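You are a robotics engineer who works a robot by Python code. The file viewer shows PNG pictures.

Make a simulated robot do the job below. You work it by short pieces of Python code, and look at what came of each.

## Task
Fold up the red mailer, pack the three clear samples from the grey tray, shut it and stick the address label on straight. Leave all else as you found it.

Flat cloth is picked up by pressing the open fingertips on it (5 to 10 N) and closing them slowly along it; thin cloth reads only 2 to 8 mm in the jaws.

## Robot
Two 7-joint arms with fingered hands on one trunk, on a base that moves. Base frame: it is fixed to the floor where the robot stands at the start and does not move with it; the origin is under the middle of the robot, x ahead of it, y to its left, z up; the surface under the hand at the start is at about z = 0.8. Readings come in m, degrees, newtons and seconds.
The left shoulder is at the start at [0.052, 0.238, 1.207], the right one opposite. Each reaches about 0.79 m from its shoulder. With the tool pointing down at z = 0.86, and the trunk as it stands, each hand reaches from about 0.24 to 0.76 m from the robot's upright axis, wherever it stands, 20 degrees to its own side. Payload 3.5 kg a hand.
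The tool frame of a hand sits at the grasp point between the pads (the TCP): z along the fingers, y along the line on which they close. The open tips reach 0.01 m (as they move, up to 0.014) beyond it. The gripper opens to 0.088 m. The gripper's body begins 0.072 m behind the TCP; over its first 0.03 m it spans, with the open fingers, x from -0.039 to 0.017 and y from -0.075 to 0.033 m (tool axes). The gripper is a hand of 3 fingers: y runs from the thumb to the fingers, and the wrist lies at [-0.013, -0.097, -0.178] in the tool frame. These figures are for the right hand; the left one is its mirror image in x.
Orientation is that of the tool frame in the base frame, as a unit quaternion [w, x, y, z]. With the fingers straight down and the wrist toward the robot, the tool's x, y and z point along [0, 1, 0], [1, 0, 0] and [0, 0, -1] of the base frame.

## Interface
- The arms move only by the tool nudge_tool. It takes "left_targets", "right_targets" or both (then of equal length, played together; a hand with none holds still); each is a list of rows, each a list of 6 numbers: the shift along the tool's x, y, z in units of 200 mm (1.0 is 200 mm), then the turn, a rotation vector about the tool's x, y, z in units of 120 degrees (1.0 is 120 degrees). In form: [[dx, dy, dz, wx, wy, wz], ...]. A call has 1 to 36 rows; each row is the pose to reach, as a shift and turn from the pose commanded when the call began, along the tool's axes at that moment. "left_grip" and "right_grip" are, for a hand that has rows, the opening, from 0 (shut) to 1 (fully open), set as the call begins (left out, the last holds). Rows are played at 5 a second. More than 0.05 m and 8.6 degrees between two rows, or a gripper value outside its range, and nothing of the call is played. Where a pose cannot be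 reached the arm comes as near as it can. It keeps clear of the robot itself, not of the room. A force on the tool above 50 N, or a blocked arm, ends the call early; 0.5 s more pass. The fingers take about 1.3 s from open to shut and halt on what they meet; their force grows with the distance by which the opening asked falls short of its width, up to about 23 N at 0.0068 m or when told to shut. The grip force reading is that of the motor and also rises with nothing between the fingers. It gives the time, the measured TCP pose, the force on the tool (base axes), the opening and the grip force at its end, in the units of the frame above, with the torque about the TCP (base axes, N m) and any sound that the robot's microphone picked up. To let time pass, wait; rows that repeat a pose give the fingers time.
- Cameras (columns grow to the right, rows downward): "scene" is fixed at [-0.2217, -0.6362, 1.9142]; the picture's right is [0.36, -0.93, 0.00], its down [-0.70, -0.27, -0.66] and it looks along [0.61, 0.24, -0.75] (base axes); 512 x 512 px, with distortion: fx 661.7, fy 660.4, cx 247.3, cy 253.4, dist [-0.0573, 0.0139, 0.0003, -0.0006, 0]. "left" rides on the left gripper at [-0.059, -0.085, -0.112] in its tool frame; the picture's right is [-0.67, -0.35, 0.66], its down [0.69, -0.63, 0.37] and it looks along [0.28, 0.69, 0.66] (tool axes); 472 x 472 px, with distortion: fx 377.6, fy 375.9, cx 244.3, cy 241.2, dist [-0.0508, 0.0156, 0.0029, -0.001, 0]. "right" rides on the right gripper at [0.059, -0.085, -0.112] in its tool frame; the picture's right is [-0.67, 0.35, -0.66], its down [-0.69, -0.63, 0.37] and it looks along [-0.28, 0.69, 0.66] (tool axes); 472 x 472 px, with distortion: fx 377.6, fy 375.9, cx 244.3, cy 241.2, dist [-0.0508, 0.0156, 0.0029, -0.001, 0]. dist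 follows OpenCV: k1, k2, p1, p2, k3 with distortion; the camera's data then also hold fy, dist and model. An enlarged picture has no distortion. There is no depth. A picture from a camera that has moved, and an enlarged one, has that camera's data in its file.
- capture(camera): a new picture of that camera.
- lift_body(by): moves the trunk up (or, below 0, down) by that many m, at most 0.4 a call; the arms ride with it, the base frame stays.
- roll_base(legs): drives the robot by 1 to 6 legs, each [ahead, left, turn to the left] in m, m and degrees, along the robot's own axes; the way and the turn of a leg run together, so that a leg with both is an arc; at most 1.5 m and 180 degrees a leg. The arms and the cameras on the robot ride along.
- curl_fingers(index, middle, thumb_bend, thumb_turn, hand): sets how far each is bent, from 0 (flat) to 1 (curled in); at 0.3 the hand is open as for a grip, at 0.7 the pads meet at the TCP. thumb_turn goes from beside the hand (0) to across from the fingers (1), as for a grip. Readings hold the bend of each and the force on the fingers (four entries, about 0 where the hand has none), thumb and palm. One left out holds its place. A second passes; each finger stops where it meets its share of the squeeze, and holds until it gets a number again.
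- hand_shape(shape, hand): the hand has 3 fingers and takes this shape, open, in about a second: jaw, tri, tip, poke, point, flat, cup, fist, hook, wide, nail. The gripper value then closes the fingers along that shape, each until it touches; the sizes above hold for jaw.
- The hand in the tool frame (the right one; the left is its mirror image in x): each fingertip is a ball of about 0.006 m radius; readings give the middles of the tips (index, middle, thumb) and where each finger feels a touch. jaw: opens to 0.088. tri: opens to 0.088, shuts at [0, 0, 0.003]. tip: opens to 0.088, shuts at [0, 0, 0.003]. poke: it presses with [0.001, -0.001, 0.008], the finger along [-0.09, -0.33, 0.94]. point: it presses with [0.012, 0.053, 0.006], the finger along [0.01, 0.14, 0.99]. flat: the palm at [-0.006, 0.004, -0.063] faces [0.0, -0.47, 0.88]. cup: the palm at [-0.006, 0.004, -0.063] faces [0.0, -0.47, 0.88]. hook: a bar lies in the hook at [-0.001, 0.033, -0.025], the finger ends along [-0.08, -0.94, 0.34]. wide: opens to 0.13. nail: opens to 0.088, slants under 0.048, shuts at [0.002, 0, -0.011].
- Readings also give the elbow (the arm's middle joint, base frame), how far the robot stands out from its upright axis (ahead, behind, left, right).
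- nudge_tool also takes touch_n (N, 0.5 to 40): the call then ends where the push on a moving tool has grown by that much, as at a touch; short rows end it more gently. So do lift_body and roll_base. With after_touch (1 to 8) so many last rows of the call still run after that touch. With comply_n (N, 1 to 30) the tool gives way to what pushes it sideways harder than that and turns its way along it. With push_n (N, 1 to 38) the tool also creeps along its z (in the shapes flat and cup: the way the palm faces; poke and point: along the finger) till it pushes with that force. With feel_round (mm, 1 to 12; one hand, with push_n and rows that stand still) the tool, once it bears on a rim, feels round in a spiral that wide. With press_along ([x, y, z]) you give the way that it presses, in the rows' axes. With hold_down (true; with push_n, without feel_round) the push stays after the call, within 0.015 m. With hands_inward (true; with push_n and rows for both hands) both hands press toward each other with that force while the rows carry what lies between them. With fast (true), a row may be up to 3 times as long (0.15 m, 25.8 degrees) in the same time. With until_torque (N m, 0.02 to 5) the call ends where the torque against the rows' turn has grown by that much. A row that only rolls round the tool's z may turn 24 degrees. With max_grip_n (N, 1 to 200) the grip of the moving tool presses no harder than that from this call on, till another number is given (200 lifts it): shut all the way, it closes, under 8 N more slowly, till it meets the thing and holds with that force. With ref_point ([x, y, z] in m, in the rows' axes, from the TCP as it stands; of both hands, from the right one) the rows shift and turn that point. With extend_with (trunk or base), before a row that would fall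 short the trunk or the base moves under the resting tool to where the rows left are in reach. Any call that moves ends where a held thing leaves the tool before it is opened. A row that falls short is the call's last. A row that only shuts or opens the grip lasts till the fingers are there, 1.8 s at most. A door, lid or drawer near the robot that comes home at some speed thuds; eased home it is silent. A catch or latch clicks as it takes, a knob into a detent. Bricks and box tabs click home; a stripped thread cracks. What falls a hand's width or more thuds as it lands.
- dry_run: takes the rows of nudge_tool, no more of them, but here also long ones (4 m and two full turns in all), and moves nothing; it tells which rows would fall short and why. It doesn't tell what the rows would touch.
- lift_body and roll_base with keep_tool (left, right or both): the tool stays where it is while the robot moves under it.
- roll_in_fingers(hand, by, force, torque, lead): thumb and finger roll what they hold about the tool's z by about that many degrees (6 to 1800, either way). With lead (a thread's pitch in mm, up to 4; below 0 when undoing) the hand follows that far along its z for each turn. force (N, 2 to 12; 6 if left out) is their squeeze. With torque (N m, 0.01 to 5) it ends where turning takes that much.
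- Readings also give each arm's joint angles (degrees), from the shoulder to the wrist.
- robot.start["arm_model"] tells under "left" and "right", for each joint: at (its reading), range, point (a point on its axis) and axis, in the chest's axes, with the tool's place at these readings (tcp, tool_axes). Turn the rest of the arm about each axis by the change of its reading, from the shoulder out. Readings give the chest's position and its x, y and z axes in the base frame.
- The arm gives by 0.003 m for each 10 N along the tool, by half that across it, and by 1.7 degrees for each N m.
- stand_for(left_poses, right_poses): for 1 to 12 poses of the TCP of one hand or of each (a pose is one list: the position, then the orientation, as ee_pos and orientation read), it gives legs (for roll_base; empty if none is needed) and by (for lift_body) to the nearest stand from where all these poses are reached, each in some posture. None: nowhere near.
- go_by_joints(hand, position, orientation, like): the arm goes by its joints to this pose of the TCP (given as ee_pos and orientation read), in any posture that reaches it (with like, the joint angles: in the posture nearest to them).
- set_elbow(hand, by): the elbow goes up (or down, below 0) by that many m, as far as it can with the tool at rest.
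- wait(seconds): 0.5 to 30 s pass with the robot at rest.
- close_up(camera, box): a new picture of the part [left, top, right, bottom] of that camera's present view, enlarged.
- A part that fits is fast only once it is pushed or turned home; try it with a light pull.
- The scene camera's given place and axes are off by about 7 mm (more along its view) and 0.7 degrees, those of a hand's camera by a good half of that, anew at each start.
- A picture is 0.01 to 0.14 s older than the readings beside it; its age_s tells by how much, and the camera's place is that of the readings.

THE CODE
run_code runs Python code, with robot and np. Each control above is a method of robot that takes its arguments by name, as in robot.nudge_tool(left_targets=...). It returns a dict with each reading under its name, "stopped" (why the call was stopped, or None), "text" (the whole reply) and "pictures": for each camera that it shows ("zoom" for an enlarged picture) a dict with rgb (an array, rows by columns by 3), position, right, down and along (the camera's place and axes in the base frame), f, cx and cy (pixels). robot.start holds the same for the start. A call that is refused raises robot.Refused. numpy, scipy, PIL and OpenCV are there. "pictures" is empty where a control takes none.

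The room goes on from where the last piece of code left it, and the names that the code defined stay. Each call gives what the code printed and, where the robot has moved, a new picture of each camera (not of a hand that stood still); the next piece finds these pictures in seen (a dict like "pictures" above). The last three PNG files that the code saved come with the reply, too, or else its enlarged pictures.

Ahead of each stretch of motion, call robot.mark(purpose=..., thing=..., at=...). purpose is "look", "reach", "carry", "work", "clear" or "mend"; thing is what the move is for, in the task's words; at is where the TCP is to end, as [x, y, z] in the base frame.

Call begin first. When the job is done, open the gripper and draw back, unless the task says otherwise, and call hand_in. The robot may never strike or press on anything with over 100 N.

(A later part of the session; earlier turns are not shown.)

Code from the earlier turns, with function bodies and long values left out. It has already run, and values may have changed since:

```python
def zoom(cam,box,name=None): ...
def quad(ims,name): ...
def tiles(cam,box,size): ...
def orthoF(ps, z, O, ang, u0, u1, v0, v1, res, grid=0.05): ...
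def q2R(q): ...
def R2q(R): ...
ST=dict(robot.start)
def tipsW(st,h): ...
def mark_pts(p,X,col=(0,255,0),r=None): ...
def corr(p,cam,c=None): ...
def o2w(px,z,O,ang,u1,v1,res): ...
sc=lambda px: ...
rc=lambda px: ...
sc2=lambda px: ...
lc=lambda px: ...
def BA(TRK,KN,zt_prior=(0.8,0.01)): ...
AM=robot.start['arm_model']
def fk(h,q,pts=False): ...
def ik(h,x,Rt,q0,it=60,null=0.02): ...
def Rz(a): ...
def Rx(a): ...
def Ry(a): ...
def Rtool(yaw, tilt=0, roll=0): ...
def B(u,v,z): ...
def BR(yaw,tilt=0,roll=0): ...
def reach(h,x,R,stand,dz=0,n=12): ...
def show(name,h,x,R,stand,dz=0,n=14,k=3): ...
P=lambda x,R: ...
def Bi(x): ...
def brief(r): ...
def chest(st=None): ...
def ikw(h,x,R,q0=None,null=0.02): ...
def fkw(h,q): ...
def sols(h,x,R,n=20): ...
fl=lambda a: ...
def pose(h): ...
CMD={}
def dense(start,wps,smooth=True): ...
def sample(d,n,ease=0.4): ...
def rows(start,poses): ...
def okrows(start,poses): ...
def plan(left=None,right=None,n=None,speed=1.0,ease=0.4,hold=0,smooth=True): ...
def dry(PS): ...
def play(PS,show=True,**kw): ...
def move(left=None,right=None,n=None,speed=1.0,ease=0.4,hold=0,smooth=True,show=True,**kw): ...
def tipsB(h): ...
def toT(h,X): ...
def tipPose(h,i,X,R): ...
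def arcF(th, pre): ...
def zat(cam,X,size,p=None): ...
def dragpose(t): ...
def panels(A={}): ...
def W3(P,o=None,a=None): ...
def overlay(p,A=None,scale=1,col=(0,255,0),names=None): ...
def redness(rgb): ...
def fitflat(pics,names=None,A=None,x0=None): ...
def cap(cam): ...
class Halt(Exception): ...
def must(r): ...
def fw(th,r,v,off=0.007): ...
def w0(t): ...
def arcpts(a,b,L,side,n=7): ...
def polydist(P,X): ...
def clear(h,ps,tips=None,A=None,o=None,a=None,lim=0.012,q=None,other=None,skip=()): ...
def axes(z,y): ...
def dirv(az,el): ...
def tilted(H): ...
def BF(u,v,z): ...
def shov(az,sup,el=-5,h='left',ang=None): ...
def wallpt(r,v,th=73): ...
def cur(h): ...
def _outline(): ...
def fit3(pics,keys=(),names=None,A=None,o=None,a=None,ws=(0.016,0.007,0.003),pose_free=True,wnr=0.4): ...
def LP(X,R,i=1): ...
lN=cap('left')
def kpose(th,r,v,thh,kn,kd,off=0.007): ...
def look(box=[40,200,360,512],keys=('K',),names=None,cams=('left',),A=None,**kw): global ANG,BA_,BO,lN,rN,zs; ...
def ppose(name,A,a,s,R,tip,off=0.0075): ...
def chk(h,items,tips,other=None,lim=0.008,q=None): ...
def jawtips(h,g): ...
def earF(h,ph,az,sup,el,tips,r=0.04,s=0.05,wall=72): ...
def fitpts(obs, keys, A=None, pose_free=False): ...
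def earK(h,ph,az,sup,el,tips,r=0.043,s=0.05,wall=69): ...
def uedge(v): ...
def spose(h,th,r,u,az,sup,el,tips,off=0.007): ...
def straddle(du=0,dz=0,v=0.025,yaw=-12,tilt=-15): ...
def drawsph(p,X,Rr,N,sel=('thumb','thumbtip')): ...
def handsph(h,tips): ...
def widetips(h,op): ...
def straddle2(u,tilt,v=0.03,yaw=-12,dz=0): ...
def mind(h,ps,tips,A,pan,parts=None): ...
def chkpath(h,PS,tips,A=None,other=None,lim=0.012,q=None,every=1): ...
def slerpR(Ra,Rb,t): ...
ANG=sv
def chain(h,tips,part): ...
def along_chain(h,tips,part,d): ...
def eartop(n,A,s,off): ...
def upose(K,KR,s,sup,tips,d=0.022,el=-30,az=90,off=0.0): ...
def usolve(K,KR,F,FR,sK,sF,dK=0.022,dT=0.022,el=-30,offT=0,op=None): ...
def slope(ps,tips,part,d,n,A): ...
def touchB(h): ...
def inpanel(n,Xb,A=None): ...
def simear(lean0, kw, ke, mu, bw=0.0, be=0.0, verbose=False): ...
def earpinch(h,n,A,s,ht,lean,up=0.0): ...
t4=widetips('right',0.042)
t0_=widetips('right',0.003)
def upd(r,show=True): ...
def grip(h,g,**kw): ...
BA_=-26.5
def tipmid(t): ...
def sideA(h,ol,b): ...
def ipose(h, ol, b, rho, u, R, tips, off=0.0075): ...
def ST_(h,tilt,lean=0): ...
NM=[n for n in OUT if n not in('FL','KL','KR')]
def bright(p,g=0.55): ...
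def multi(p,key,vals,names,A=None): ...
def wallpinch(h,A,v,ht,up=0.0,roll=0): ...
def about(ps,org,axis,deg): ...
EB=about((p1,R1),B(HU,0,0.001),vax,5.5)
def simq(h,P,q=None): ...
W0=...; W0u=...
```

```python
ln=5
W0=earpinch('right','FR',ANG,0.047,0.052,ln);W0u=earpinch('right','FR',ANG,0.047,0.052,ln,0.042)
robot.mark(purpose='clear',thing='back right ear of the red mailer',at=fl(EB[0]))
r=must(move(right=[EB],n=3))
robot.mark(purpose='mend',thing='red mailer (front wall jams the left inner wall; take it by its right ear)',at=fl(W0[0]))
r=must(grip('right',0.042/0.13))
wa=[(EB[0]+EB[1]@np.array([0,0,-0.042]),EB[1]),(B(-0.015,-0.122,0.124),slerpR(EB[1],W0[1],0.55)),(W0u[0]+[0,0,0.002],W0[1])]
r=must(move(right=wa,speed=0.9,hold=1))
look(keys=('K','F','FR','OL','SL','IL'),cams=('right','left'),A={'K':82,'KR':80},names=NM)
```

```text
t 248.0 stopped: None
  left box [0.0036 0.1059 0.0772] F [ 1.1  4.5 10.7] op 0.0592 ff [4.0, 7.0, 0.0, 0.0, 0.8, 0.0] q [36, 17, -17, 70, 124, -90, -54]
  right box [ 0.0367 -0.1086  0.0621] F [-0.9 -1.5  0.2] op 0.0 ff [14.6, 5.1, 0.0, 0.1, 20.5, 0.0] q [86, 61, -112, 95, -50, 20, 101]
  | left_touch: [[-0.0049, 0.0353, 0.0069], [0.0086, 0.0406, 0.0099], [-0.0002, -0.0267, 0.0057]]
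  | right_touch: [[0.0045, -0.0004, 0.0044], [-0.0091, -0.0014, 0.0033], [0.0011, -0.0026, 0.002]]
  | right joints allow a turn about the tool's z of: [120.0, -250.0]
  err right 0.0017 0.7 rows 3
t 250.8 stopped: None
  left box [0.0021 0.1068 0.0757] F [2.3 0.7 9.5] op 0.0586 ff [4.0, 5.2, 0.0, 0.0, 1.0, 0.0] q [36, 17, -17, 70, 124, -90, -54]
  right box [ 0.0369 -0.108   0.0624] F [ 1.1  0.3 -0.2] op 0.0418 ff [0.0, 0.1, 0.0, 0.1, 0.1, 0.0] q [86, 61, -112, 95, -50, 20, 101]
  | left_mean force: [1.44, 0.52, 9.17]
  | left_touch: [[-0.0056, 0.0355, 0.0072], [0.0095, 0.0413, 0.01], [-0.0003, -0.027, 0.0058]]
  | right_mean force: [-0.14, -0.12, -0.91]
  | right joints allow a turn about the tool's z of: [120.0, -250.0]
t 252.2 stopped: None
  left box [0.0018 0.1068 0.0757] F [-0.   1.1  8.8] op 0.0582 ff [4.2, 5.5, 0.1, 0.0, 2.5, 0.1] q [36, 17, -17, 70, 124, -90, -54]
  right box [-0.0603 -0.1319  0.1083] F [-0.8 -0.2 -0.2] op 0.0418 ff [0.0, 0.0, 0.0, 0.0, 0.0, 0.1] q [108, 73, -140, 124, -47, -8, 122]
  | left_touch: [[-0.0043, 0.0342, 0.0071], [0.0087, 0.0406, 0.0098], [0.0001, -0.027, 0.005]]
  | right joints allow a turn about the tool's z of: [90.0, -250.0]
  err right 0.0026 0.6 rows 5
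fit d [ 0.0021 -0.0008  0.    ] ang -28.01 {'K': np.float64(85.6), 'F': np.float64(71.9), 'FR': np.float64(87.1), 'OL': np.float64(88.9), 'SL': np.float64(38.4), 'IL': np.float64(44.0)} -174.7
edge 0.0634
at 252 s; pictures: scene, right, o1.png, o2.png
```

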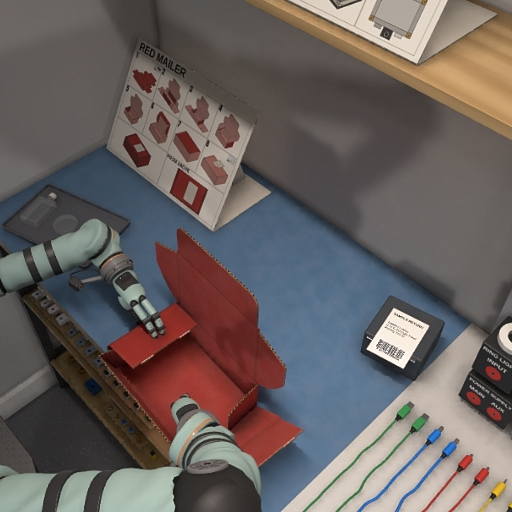

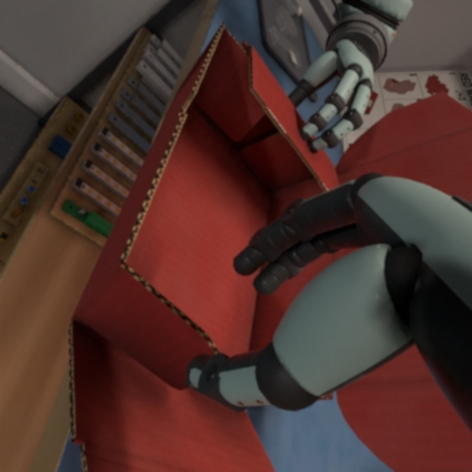

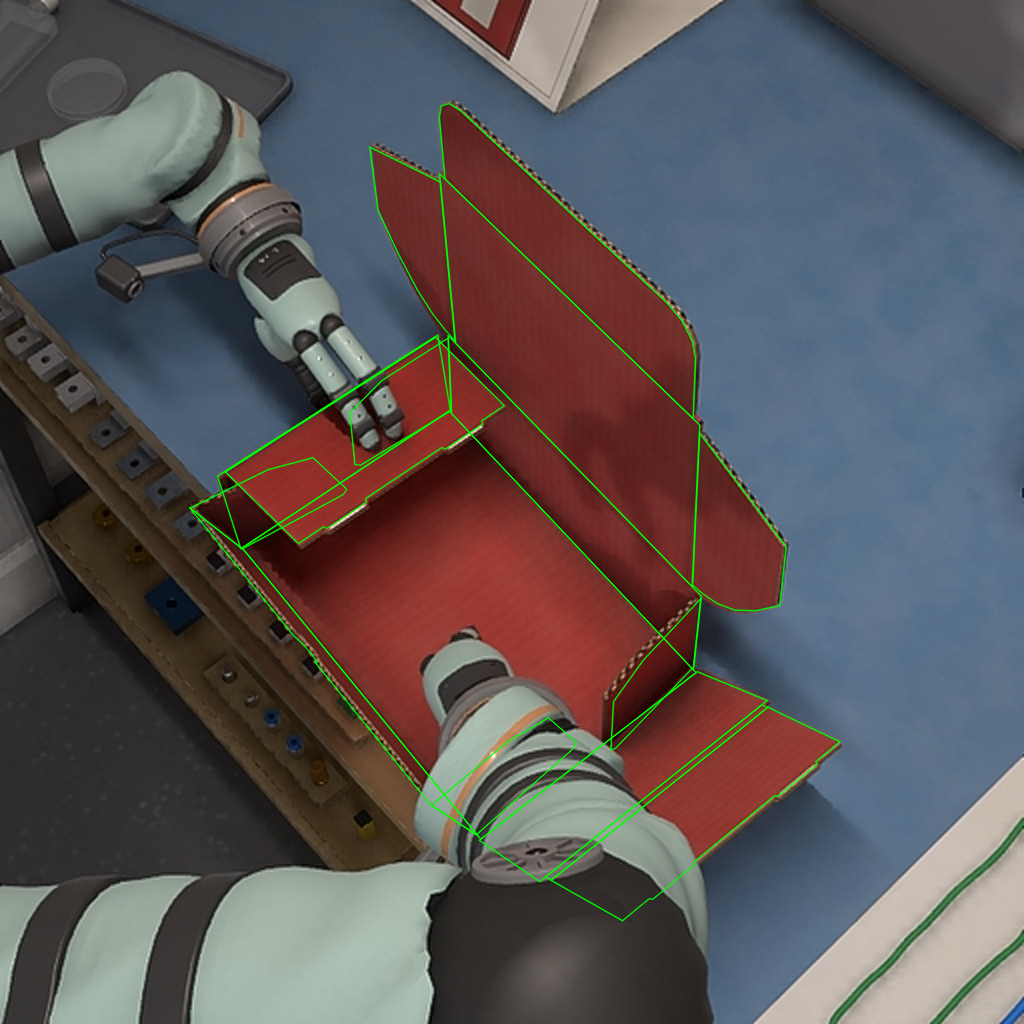

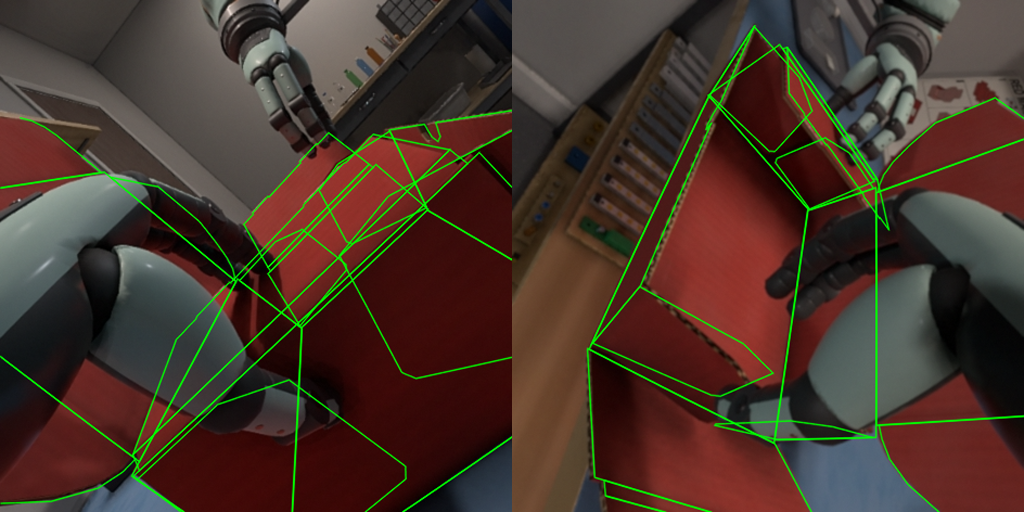

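```python
ANG.update(FR=75)
W0=earpinch('right','FR',ANG,0.047,0.052,ln)
r=must(move(right=[W0],n=4,hold=1))
r=must(grip('right',0.0))
tb=touchB('right');print(tb,[inpanel('FR',t) for t in tb if t is not None])
look(keys=('K','F'),cams=('right','left'),names=NM)
```

```text
t 253.6 stopped: None
  left box [0.0015 0.1076 0.0756] F [-0.4  1.7  7.6] op 0.0589 ff [4.1, 4.4, 0.1, 0.1, 1.5, 0.1] q [36, 17, -17, 70, 124, -90, -54]
  right box [-0.0522 -0.1346  0.0683] F [ 0.1 -0.2  0.5] op 0.0418 ff [0.0, 0.1, 0.1, 0.0, 0.1, 0.1] q [96, 71, -133, 118, -50, -10, 120]
  | left_touch: [[-0.0054, 0.0351, 0.0071], [0.0088, 0.0405, 0.0098], [-0.0001, -0.0267, 0.0056]]
  | right joints allow a turn about the tool's z of: [100.0, -240.0]
  err right 0.0021 0.5 rows 5
t 256.1 stopped: None
  left box [0.0014 0.1073 0.0753] F [-0.   0.2  7.3] op 0.0581 ff [4.7, 3.4, 0.0, 0.1, 1.0, 0.0] q [36, 17, -17, 70, 124, -90, -54]
  right box [-0.0522 -0.1343  0.068 ] F [-0.5  1.2 -0.8] op 0.0 ff [16.0, 5.7, 0.2, 0.1, 21.0, 0.0] q [96, 71, -133, 118, -50, -10, 120]
  | left_mean force: [0.64, 0.68, 8.14]
  | left_touch: [[-0.005, 0.0363, 0.0071], [0.0085, 0.0405, 0.0094], [-0.0002, -0.027, 0.0056]]
  | right_mean force: [0.28, 0.15, 0.08]
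  | right_touch: [[0.0061, -0.0014, 0.0028], [-0.01, -0.0038, 0.002], [0.0004, -0.0055, 0.0024]]
  | right joints allow a turn about the tool's z of: [100.0, -240.0]
[array([-0.0577, -0.134 ,  0.0639]), array([-0.0433, -0.1406,  0.0679]), array([-0.0534, -0.1395,  0.0651])] [array([ 0.0532,  0.0419, -0.0028]), array([ 0.0525,  0.058 , -0.0053]), array([ 0.053 ,  0.0476, -0.0069])]
fit d [-0.0002 -0.0001  0.    ] ang -28.06 {'K': np.float64(85.5), 'F': np.float64(71.8)} -163.5
edge 0.0632
at 256 s; pictures: scene, right, o1.png, o2.png
```

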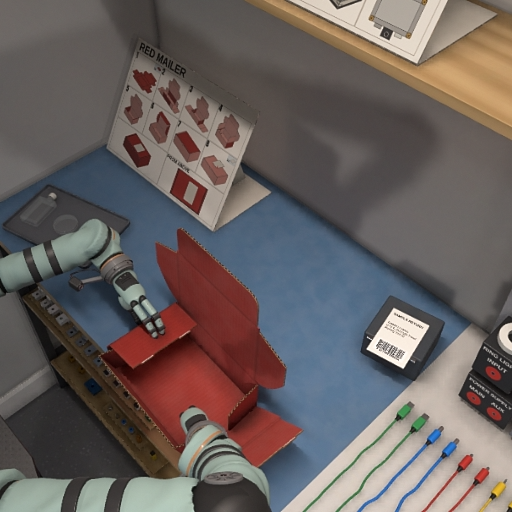

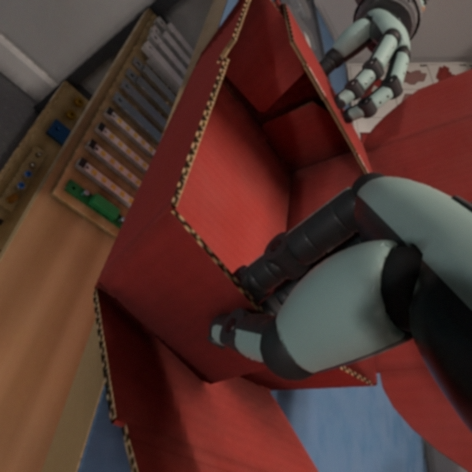

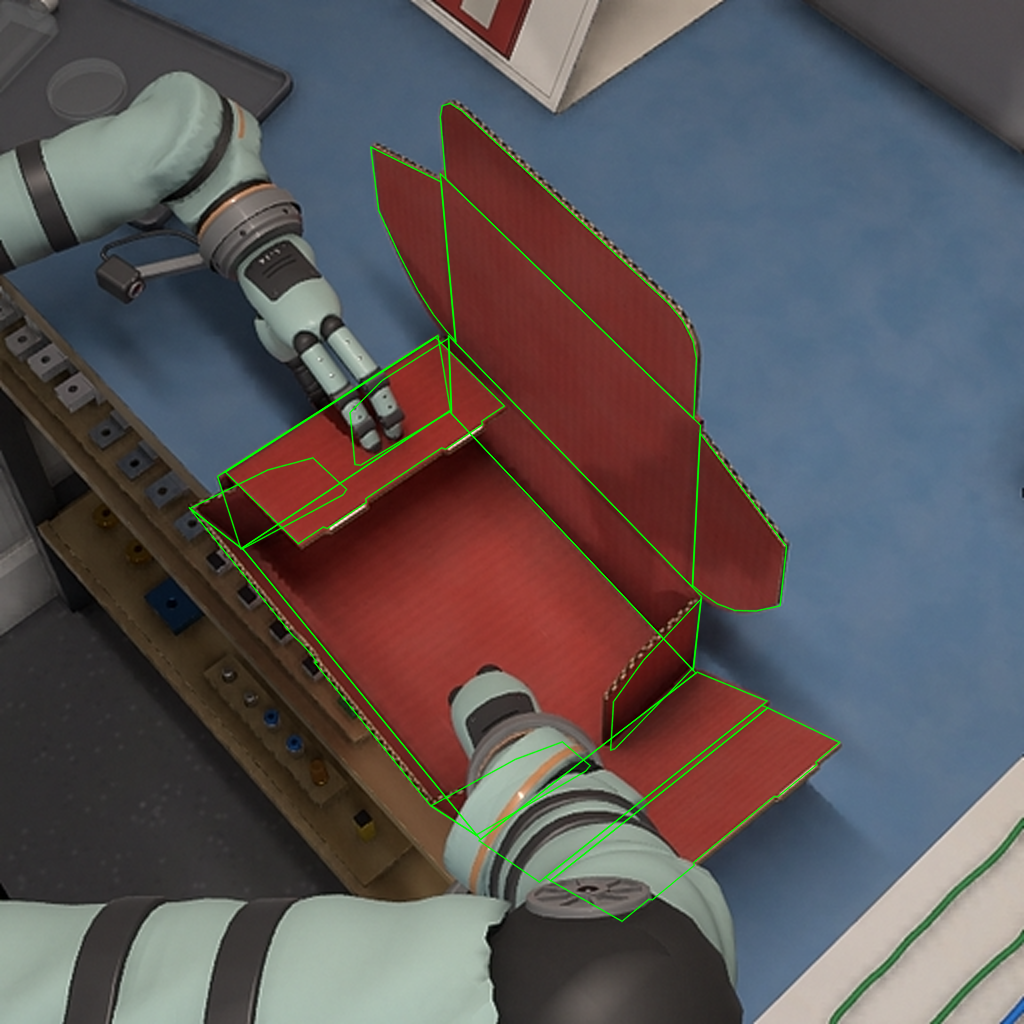

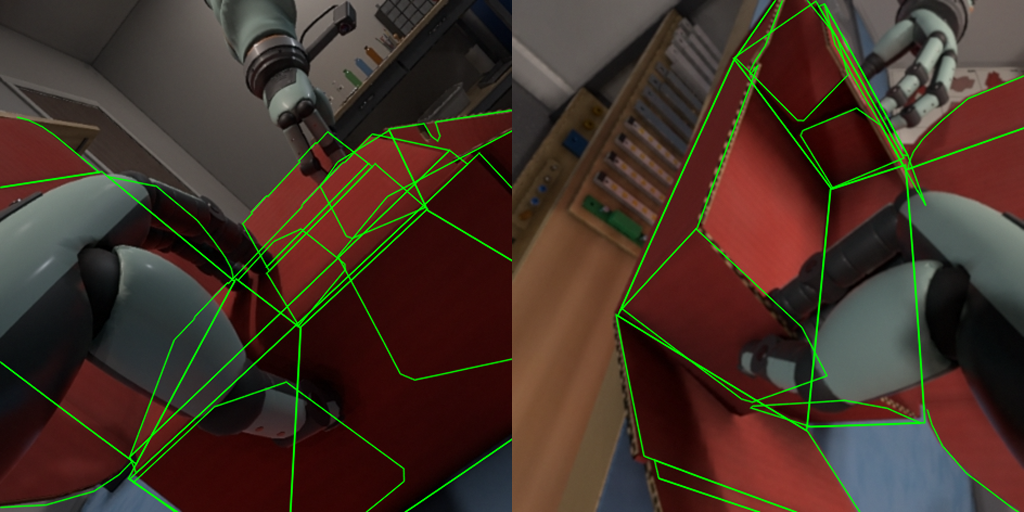

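```python
GP=[earpinch('right','FR',{**ANG,'F':F,'FR':FR},0.047,0.052,ln) for F,FR in((77,80),(83,89),(89,98))]
pl,Rl=cur('left')
PS=plan(right=GP,n=8,hold=1)
PS['left']=[(pl+[0,0,0.002],Rl)]+[(pl+[0,0,0.0035],Rl)]*3+[(pl+[0,0,z],Rl) for z in(0.003,0.002,0.001,0,0)]
robot.mark(purpose='work',thing='red mailer (front wall upright, by its ear)',at=fl(GP[-1][0]))
r=must(play(PS))
look(keys=('K','F','OL','SL','IL'),cams=('right','left'),A={'F':88,'FR':95,'FL':92},names=NM)
```

```text
t 258.5 stopped: stopped in row 9 (left hand): the held thing left the tool; the commanded pose is now the measured one
  left box [0.0029 0.1067 0.0724] F [-0.1 -0.   2.6] op 0.0583 ff [0.7, 1.3, 0.0, 0.1, 0.0, 0.2] q [36, 17, -17, 70, 123, -90, -54]
  right box [-0.0324 -0.1124  0.0587] F [-0.3 -0.9  1.1] op 0.0 ff [15.4, 7.3, 0.1, 0.1, 22.5, 0.1] q [81, 62, -105, 94, -52, 46, 87]
  | left_touch: [[-0.0053, 0.0322, 0.0072], [0.0091, 0.0351, 0.0101], -]
  | right_touch: [[0.005, -0.0012, 0.0033], [-0.0105, -0.0028, 0.0025], [-0.0006, -0.0053, 0.0021]]
  | left joints allow a turn about the tool's z of: [180.0, -130.0]
  | right joints allow a turn about the tool's z of: [40.0, -250.0]
  | stopped in row 9 (left hand): the held thing left the tool; the commanded pose is now the measured one
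  err right 0.0025 0.1 rows 9
  err left 0.0009 0.2 rows 9
Traceback (most recent call last):
  File "code130", line 7, in <module>
    r=must(play(PS))
  File "code32", line 5, in must
    raise Halt(r['stopped'])
Halt: stopped in row 9 (left hand): the held thing left the tool; the commanded pose is now the measured one
at 259 s; pictures: scene, right, left
```

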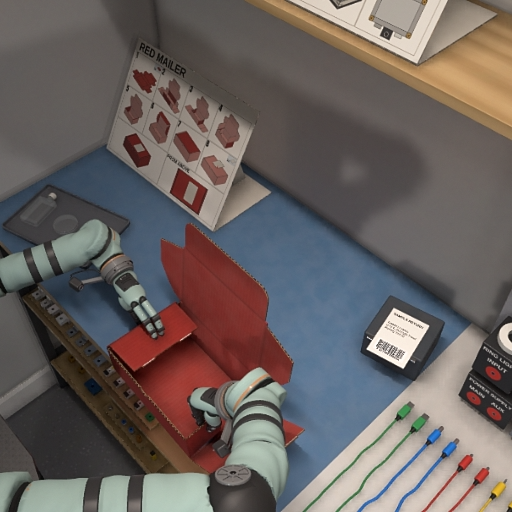

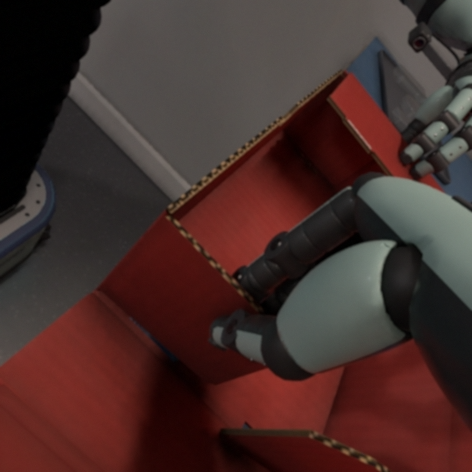

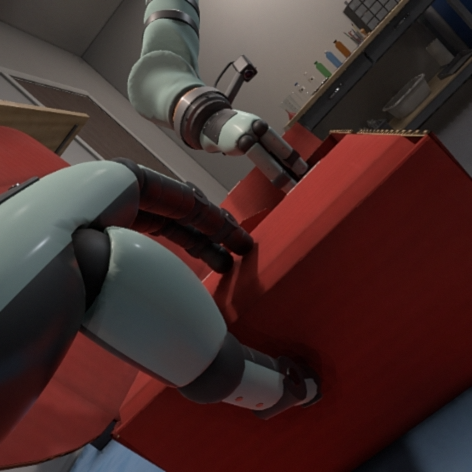

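```python
look(keys=('K','F','OL','SL','IL'),cams=('right','left'),A={'F':88,'FR':95,'FL':92,'K':83,'SL':44,'IL':46},names=NM)
za=corr(zoom('scene',[90,290,210,410]),'scene');zb=zat('right',B(0.0,0.11,0.05),170)
quad([bright(za),bright(zb)],'a.png')
```

```text
fit d [ 0.0002 -0.0006  0.    ] ang -27.56 {'K': np.float64(81.5), 'F': np.float64(88.0), 'OL': np.float64(86.9), 'SL': np.float64(46.1), 'IL': np.float64(46.0)} -167.8
edge 0.0634
at 259 s; pictures: o1.png, o2.png, a.png
```

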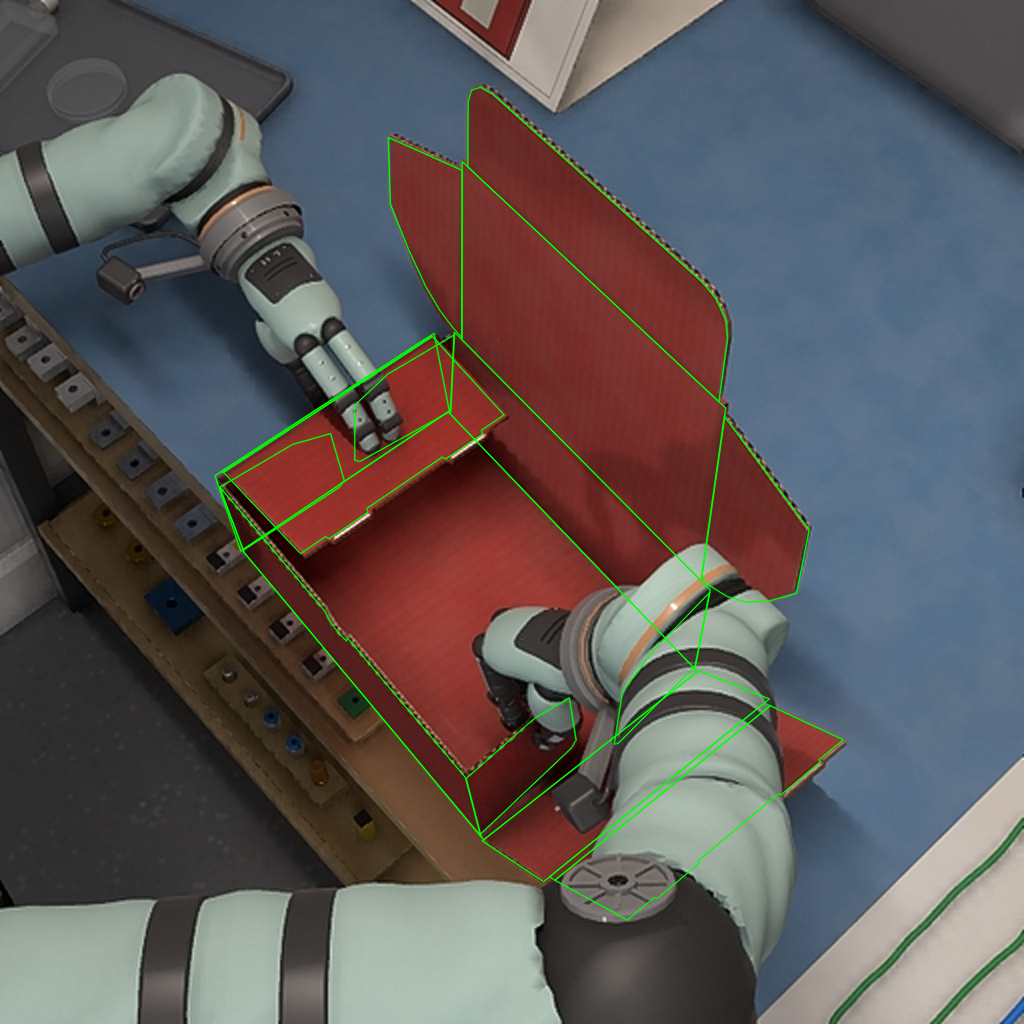

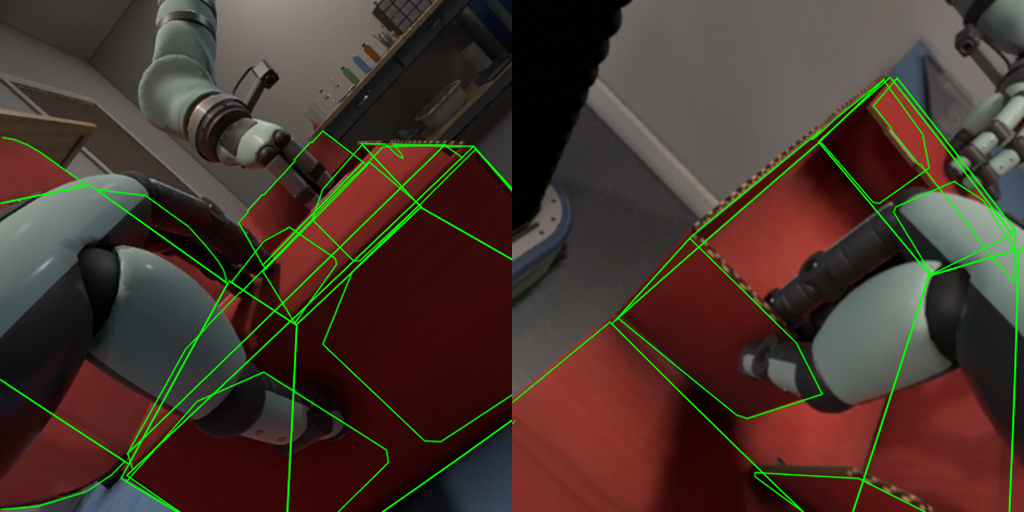

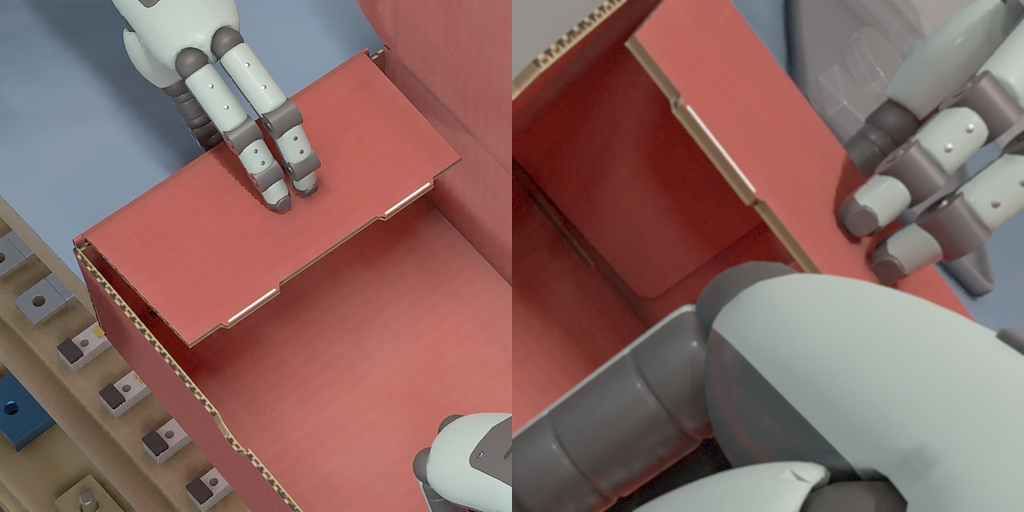

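```python
tl6=np.array(ST['left_fingertips']);print(tipsB('left').round(4))
def clothes(h,b,tilt,op,u=0.004,vt=0.1308,tips=None):
    # thumb tip at vt outside the outer wall; the hand sinks till the finger tips lie on the inner wall folded by b
    t=widetips(h,op) if tips is None else tips;R=ST_(h,tilt);sg=1 if h=='left' else -1;n='IL' if h=='left' else 'IR'
    A=sideA(h,90,b);panels(A);F=panels.FR[n];Rb=Rz(BA_).T@R
    def at(z): return np.array([u,sg*vt,z])-Rb@t[2]
    f=lambda z:max((F[0].T@(at(z)+Rb@k-F[1]))[2] for k in t[:2])+0.0075
    from scipy.optimize import brentq
    z=brentq(f,-0.05,0.15);p=at(z);print(b,'thumb z',round(z,4),'rho',round((F[0].T@(p+Rb@t[0]-F[1]))[1],4))
    return (b,(B(*p),R),A)
C1=[clothes('left',b,t,None,tips=tl6) for b,t in((105,34),(116,31),(125,28))]
q=chk('left',C1,tl6,lim=0.008,other=('right',pose('right'),None))
for b,t,op in((140,20,0.038),(155,12,0.024),(170,6,0.014)):
    c=clothes('left',b,t,op);q=chk('left',[c],widetips('left',op),q=q,lim=0.008)
```

```text
[[-0.0026  0.0775  0.0904]
 [ 0.012   0.0761  0.0904]
 [ 0.0042  0.1337  0.0498]]
105 thumb z 0.0412 rho 0.0445
116 thumb z 0.0337 rho 0.048
125 thumb z 0.0263 rho 0.0533
105 [0.004 0.103 0.063] [ 36  16 -18  69 119 -88 -54] 0.0 {'thumbtip-KL': 4, 'thumbtip-OL': 0, 'indextip-IL': 0, 'middletip-IL': 1}
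116 [0.004 0.102 0.054] [ 37  16 -19  69 117 -87 -54] 0.0 {'thumbtip-KL': 4, 'thumbtip-OL': 0, 'indextip-IL': 0, 'middletip-IL': 1}
125 [0.004 0.101 0.045] [ 37  16 -21  69 114 -87 -53] 0.0 {'thumbtip-KL': 3, 'thumb-OL': 7, 'thumbtip-OL': 0, 'indextip-IL': 0, 'middletip-IL': 1}
140 thumb z 0.0366 rho 0.0432
140 [0.004 0.108 0.048] [ 39  18 -25  73 108 -87 -45] 0.0 {'thumbtip-KL': 4, 'thumbtip-OL': 0, 'indextip-IL': 0, 'middletip-IL': 0}
155 thumb z 0.0445 rho 0.0354
155 [0.004 0.113 0.051] [ 42  20 -29  76 103 -88 -37] 0.0 {'thumbtip-KL': 5, 'thumb-OL': 8, 'thumbtip-OL': 0, 'indextip-IL': 0, 'middletip-IL': 0}
170 thumb z 0.0477 rho 0.0313
170 [0.004 0.117 0.053] [ 44  21 -32  78 100 -90 -31] 0.0 {'indextip-FL': 8, 'thumbtip-KL': 5, 'thumb-OL': 7, 'thumbtip-OL': 0, 'indextip-IL': 0, 'middletip-IL': 0}
at 259 s; pictures: none, as the robot has not moved
```

```python
robot.mark(purpose='work',thing='red mailer (roll the left inner wall down)',at=fl(C1[-1][1][0]))
CMD.pop('left',None)
r=move(left=[c[1] for c in C1],n=7,hold=1)
look(keys=('K','F','OL','SL','IL'),cams=('right','left'),A={'SL':60,'IL':62},names=NM)
print(touchB('left'))
```

```text
t 260.7 stopped: None
  left box [0.0053 0.1015 0.0455] F [-0.1 -1.2  1.7] op 0.0594 ff [1.2, 1.0, 0.1, 0.0, 0.0, 0.0] q [37, 16, -21, 70, 114, -87, -52]
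  right box [-0.0335 -0.1115  0.0586] F [ 0.5 -0.4  1.1] op 0.0 ff [15.2, 7.5, 0.0, 0.0, 22.7, 0.0] q [81, 62, -105, 94, -52, 46, 87]
  | left_touch: [[-0.0056, 0.0311, 0.0056], [0.0094, 0.0308, 0.0047], -]
  | right_touch: [[0.0048, -0.0021, 0.0027], [-0.0118, -0.0027, 0.0033], [-0.0012, -0.0045, 0.0024]]
  | left joints allow a turn about the tool's z of: [180.0, -110.0]
  err left 0.0015 0.1 rows 8
fit d [-0.0002  0.0007  0.    ] ang -27.81 {'K': np.float64(82.1), 'F': np.float64(88.7), 'OL': np.float64(88.9), 'SL': np.float64(55.8), 'IL': np.float64(68.6)} -152.4
edge 0.0632
[array([-0.0004,  0.0708,  0.0551]), array([0.0146, 0.0715, 0.0558]), None]
at 261 s; pictures: scene, left, o1.png, o2.png
```

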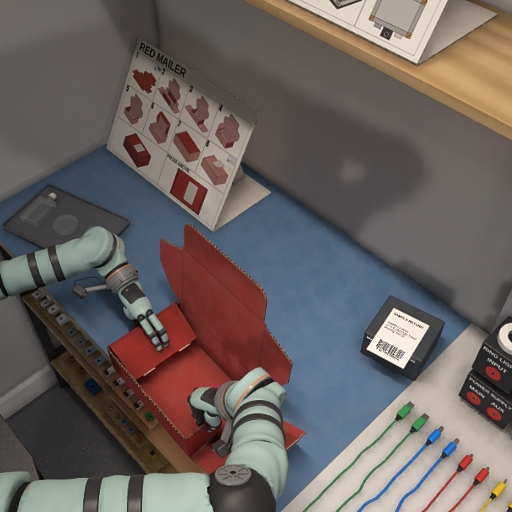

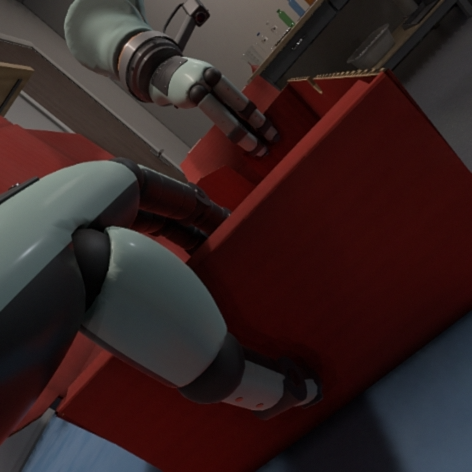

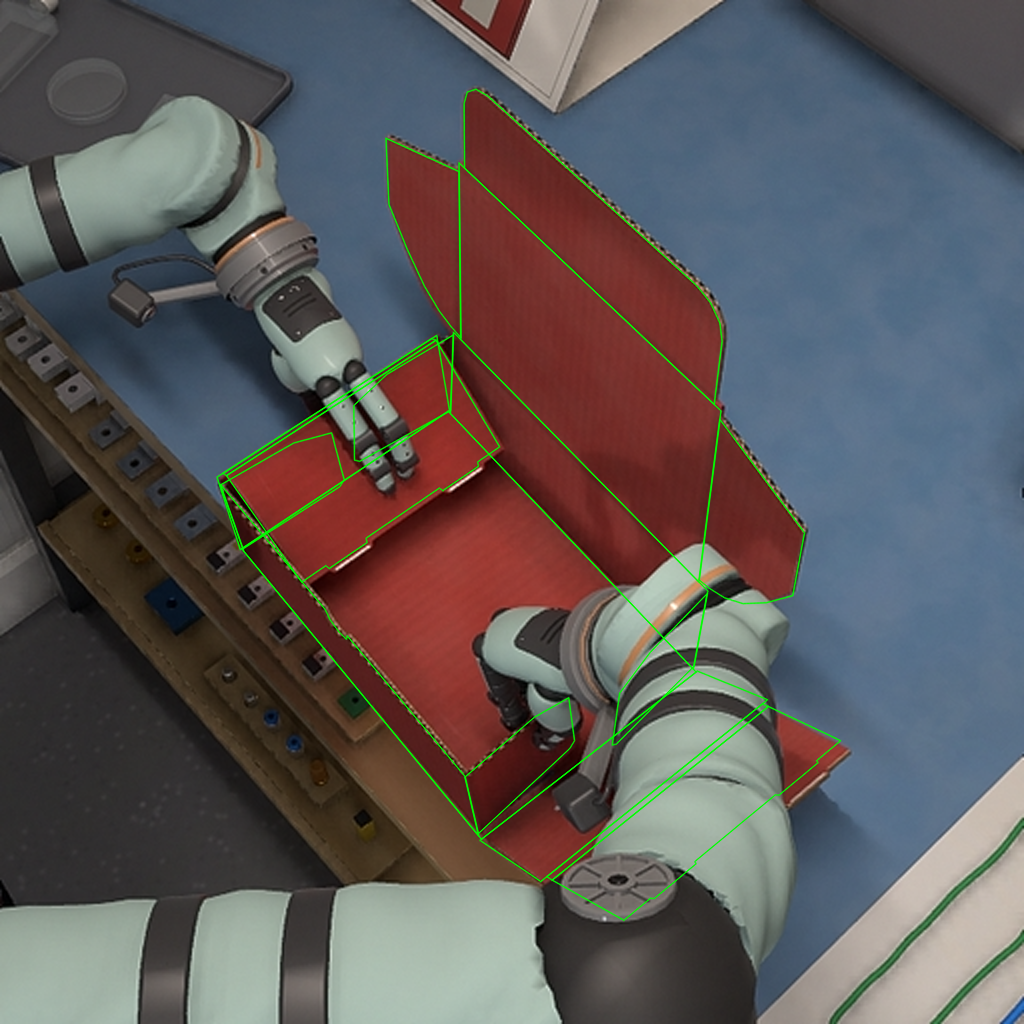

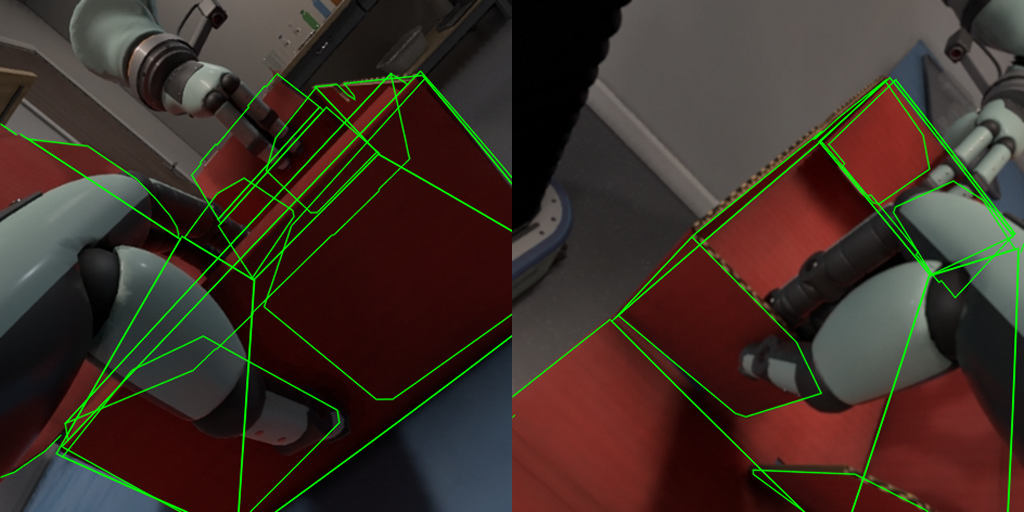

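```python
c=clothes('left',146,17,0.034)
r=move(left=[c[1]],n=2,ease=0,hold=2,left_grip=0.034/0.088)
print(tipsB('left').round(4))
if not r['stopped']:
    c=clothes('left',168,7,0.015)
    r=move(left=[c[1]],n=2,ease=0,hold=2,left_grip=0.015/0.088)
    print(tipsB('left').round(4))
look(keys=('K','F','OL','SL','IL'),cams=('right','left'),A={'SL':70,'IL':95},names=[n for n in NM if n not in('OR','SR','IR')])
print(touchB('left'))
za=corr(zoom('scene',[90,290,210,410]),'scene');zb=zat('right',B(-0.02,0.11,0.04),150)
quad([bright(za),bright(zb)],'a.png')
```

```text
146 thumb z 0.0365 rho 0.0432
t 261.9 stopped: stopped in row 4 (left hand): the held thing left the tool; the commanded pose is now the measured one
  left box [0.0046 0.1097 0.0443] F [ 0.2 -1.   0. ] op 0.0432 ff [1.8, 1.1, 0.0, 0.2, 1.8, 0.0] q [40, 20, -26, 75, 106, -87, -42]
  right box [-0.0327 -0.1123  0.0587] F [0.8 0.6 0.8] op 0.0 ff [16.0, 7.7, 0.0, 0.1, 23.1, 0.1] q [81, 62, -105, 94, -52, 46, 87]
  | left_mean force: [-1.65, -1.74, 1.12]
  | left_touch: [[-0.0048, 0.0249, 0.0053], [0.0097, 0.0251, 0.0055], [0.0002, -0.0205, 0.004]]
  | right_mean force: [0.71, 0.15, 1.84]
  | right_touch: [[0.0049, -0.0021, 0.0029], [-0.01, -0.0035, 0.0029], [-0.0007, -0.0053, 0.0017]]
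  | left joints allow a turn about the tool's z of: [190.0, -110.0]
  | stopped in row 4 (left hand): the held thing left the tool; the commanded pose is now the measured one
  err left 0.002 0.2 rows 4
[[-0.0003  0.0815  0.0502]
 [ 0.014   0.0808  0.0505]
 [ 0.0048  0.1333  0.0356]]
fit d [-0.0001  0.0011  0.    ] ang -27.69 {'K': np.float64(82.5), 'F': np.float64(89.7), 'OL': np.float64(87.1), 'SL': np.float64(64.4), 'IL': np.float64(104.0)} -122.6
edge 0.0631
[array([0.0002, 0.0832, 0.0466]), array([0.0147, 0.083 , 0.0464]), array([0.0052, 0.127 , 0.0345])]
at 262 s; pictures: scene, left, o1.png, o2.png, a.png
```

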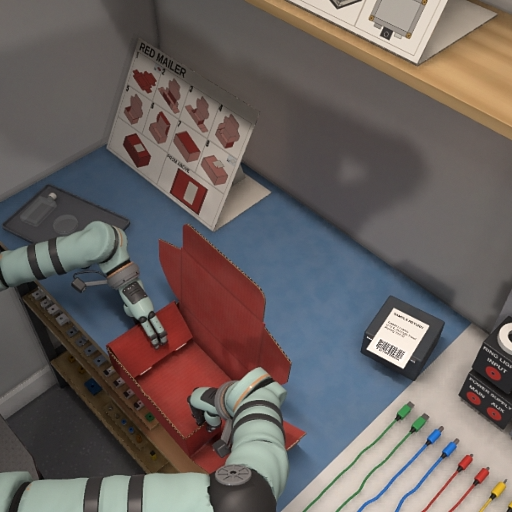

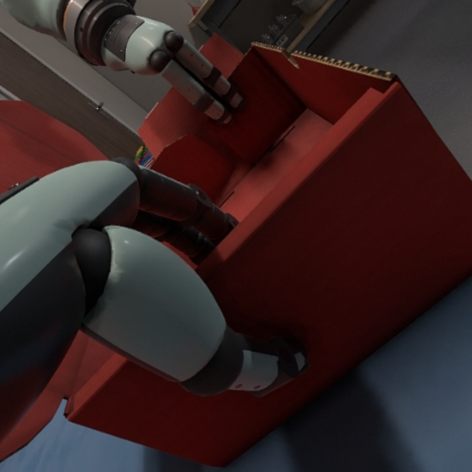

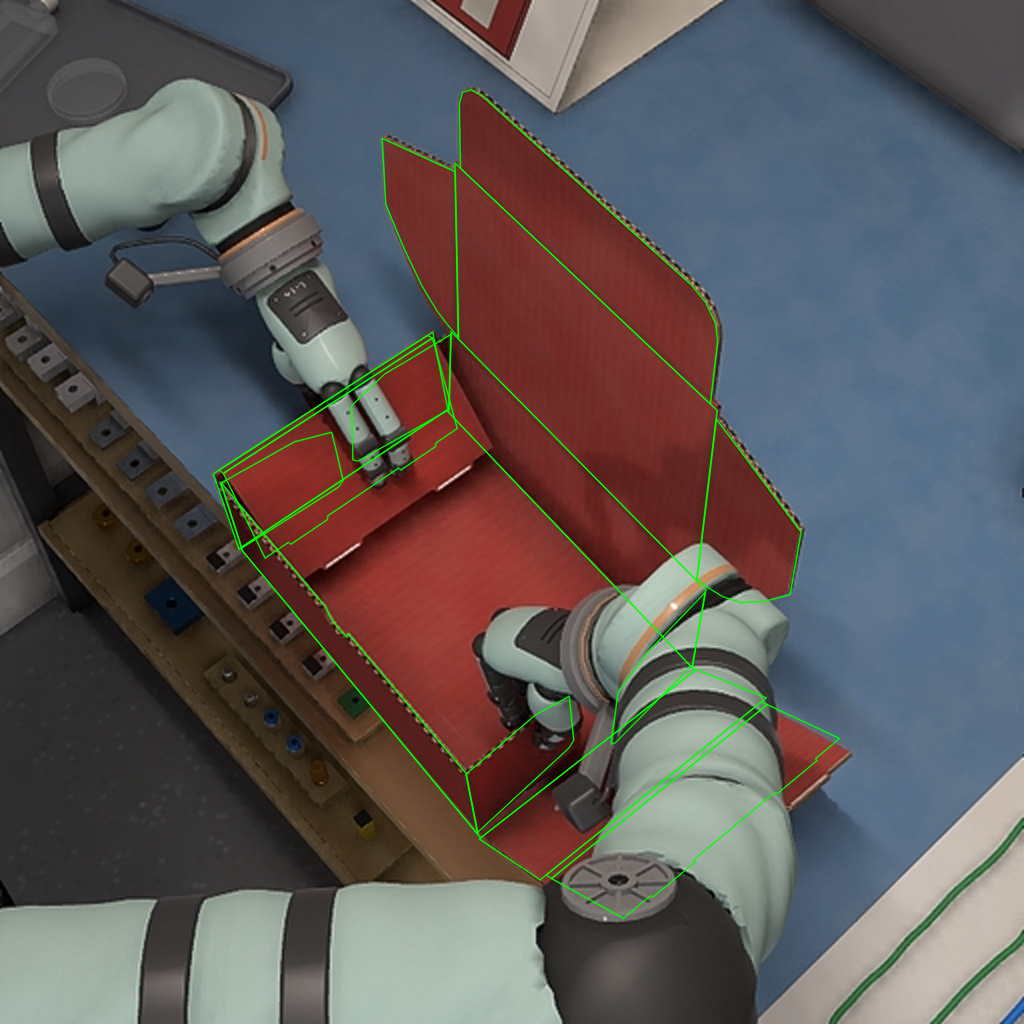

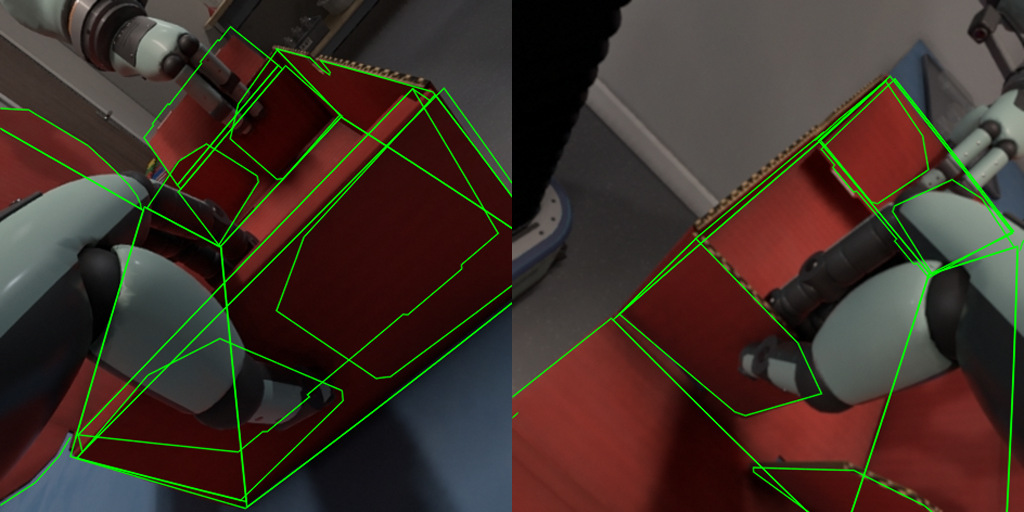

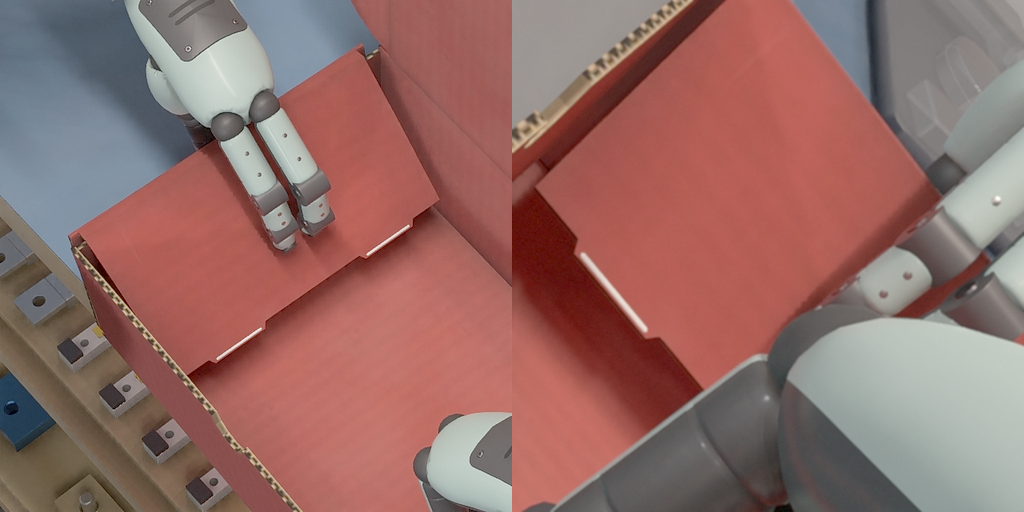

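```python
ANG.update(SL=60,IL=76)
PN=(B(0.004,0.1185,0.044),ST_('left',4))
CMD.pop('left',None)
r=move(left=[PN],n=3,ease=0,hold=3,left_grip=0.0)
print(tipsB('left').round(4))
```

```text
t 263.8 stopped: None
  left box [0.0027 0.1175 0.0448] F [-0.4  1.2 -0.1] op 0.0219 ff [4.8, 2.4, 0.0, 0.1, 8.4, 0.0] q [44, 22, -33, 79, 99, -90, -30]
  right box [-0.0328 -0.1135  0.0588] F [-0.1 -0.2  0.3] op 0.0 ff [13.6, 8.9, 0.0, 0.1, 23.2, 0.0] q [81, 62, -105, 94, -53, 46, 87]
  | left_mean force: [0.25, 0.12, -0.25]
  | left_touch: [[-0.0051, 0.011, 0.0029], [0.0092, 0.011, 0.0032], [-0.0011, -0.0059, 0.0006]]
  | right_mean force: [0.37, -0.07, 1.45]
  | right_touch: [[0.0049, -0.0019, 0.0027], [-0.0102, -0.0029, 0.0028], [-0.001, -0.0057, 0.0026]]
  | left joints allow a turn about the tool's z of: [200.0, -120.0]
  err left 0.0018 0.3 rows 6
[[-0.0024  0.1019  0.0443]
 [ 0.0116  0.1018  0.0437]
 [ 0.0012  0.1268  0.0439]]
at 264 s; pictures: scene, left
```

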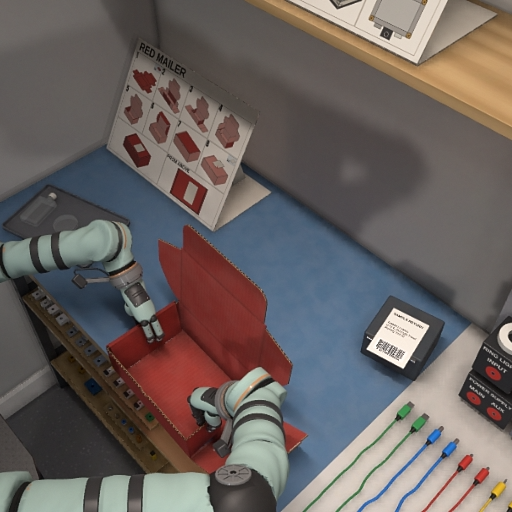

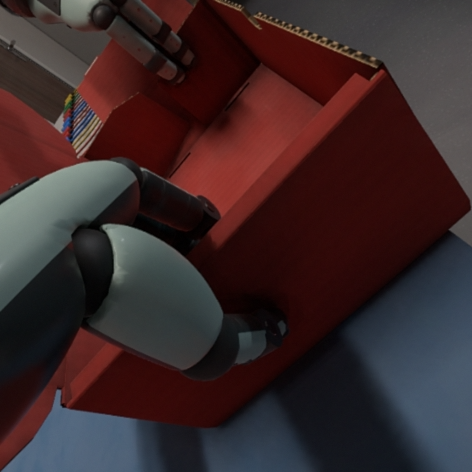

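```python
NL=[n for n in NM if n not in('OR','SR','IR')]
look(keys=('K','F','OL','SL','IL'),cams=('right','left'),A={'SL':70,'IL':100},names=NL)
za=corr(zoom('scene',[90,290,210,410]),'scene');zb=zat('right',B(-0.02,0.11,0.04),150);zc=zat('left',B(-0.07,0.118,0.075),110)
quad([bright(za),bright(zb),bright(zc),bright(lN)],'a.png')
```

```text
fit d [ 0.001  -0.0041  0.    ] ang -26.99 {'K': np.float64(82.0), 'F': np.float64(87.3), 'OL': np.float64(90.2), 'SL': np.float64(62.0), 'IL': np.float64(123.4)} -111.4
edge 0.0639
at 264 s; pictures: o1.png, o2.png, a.png
```

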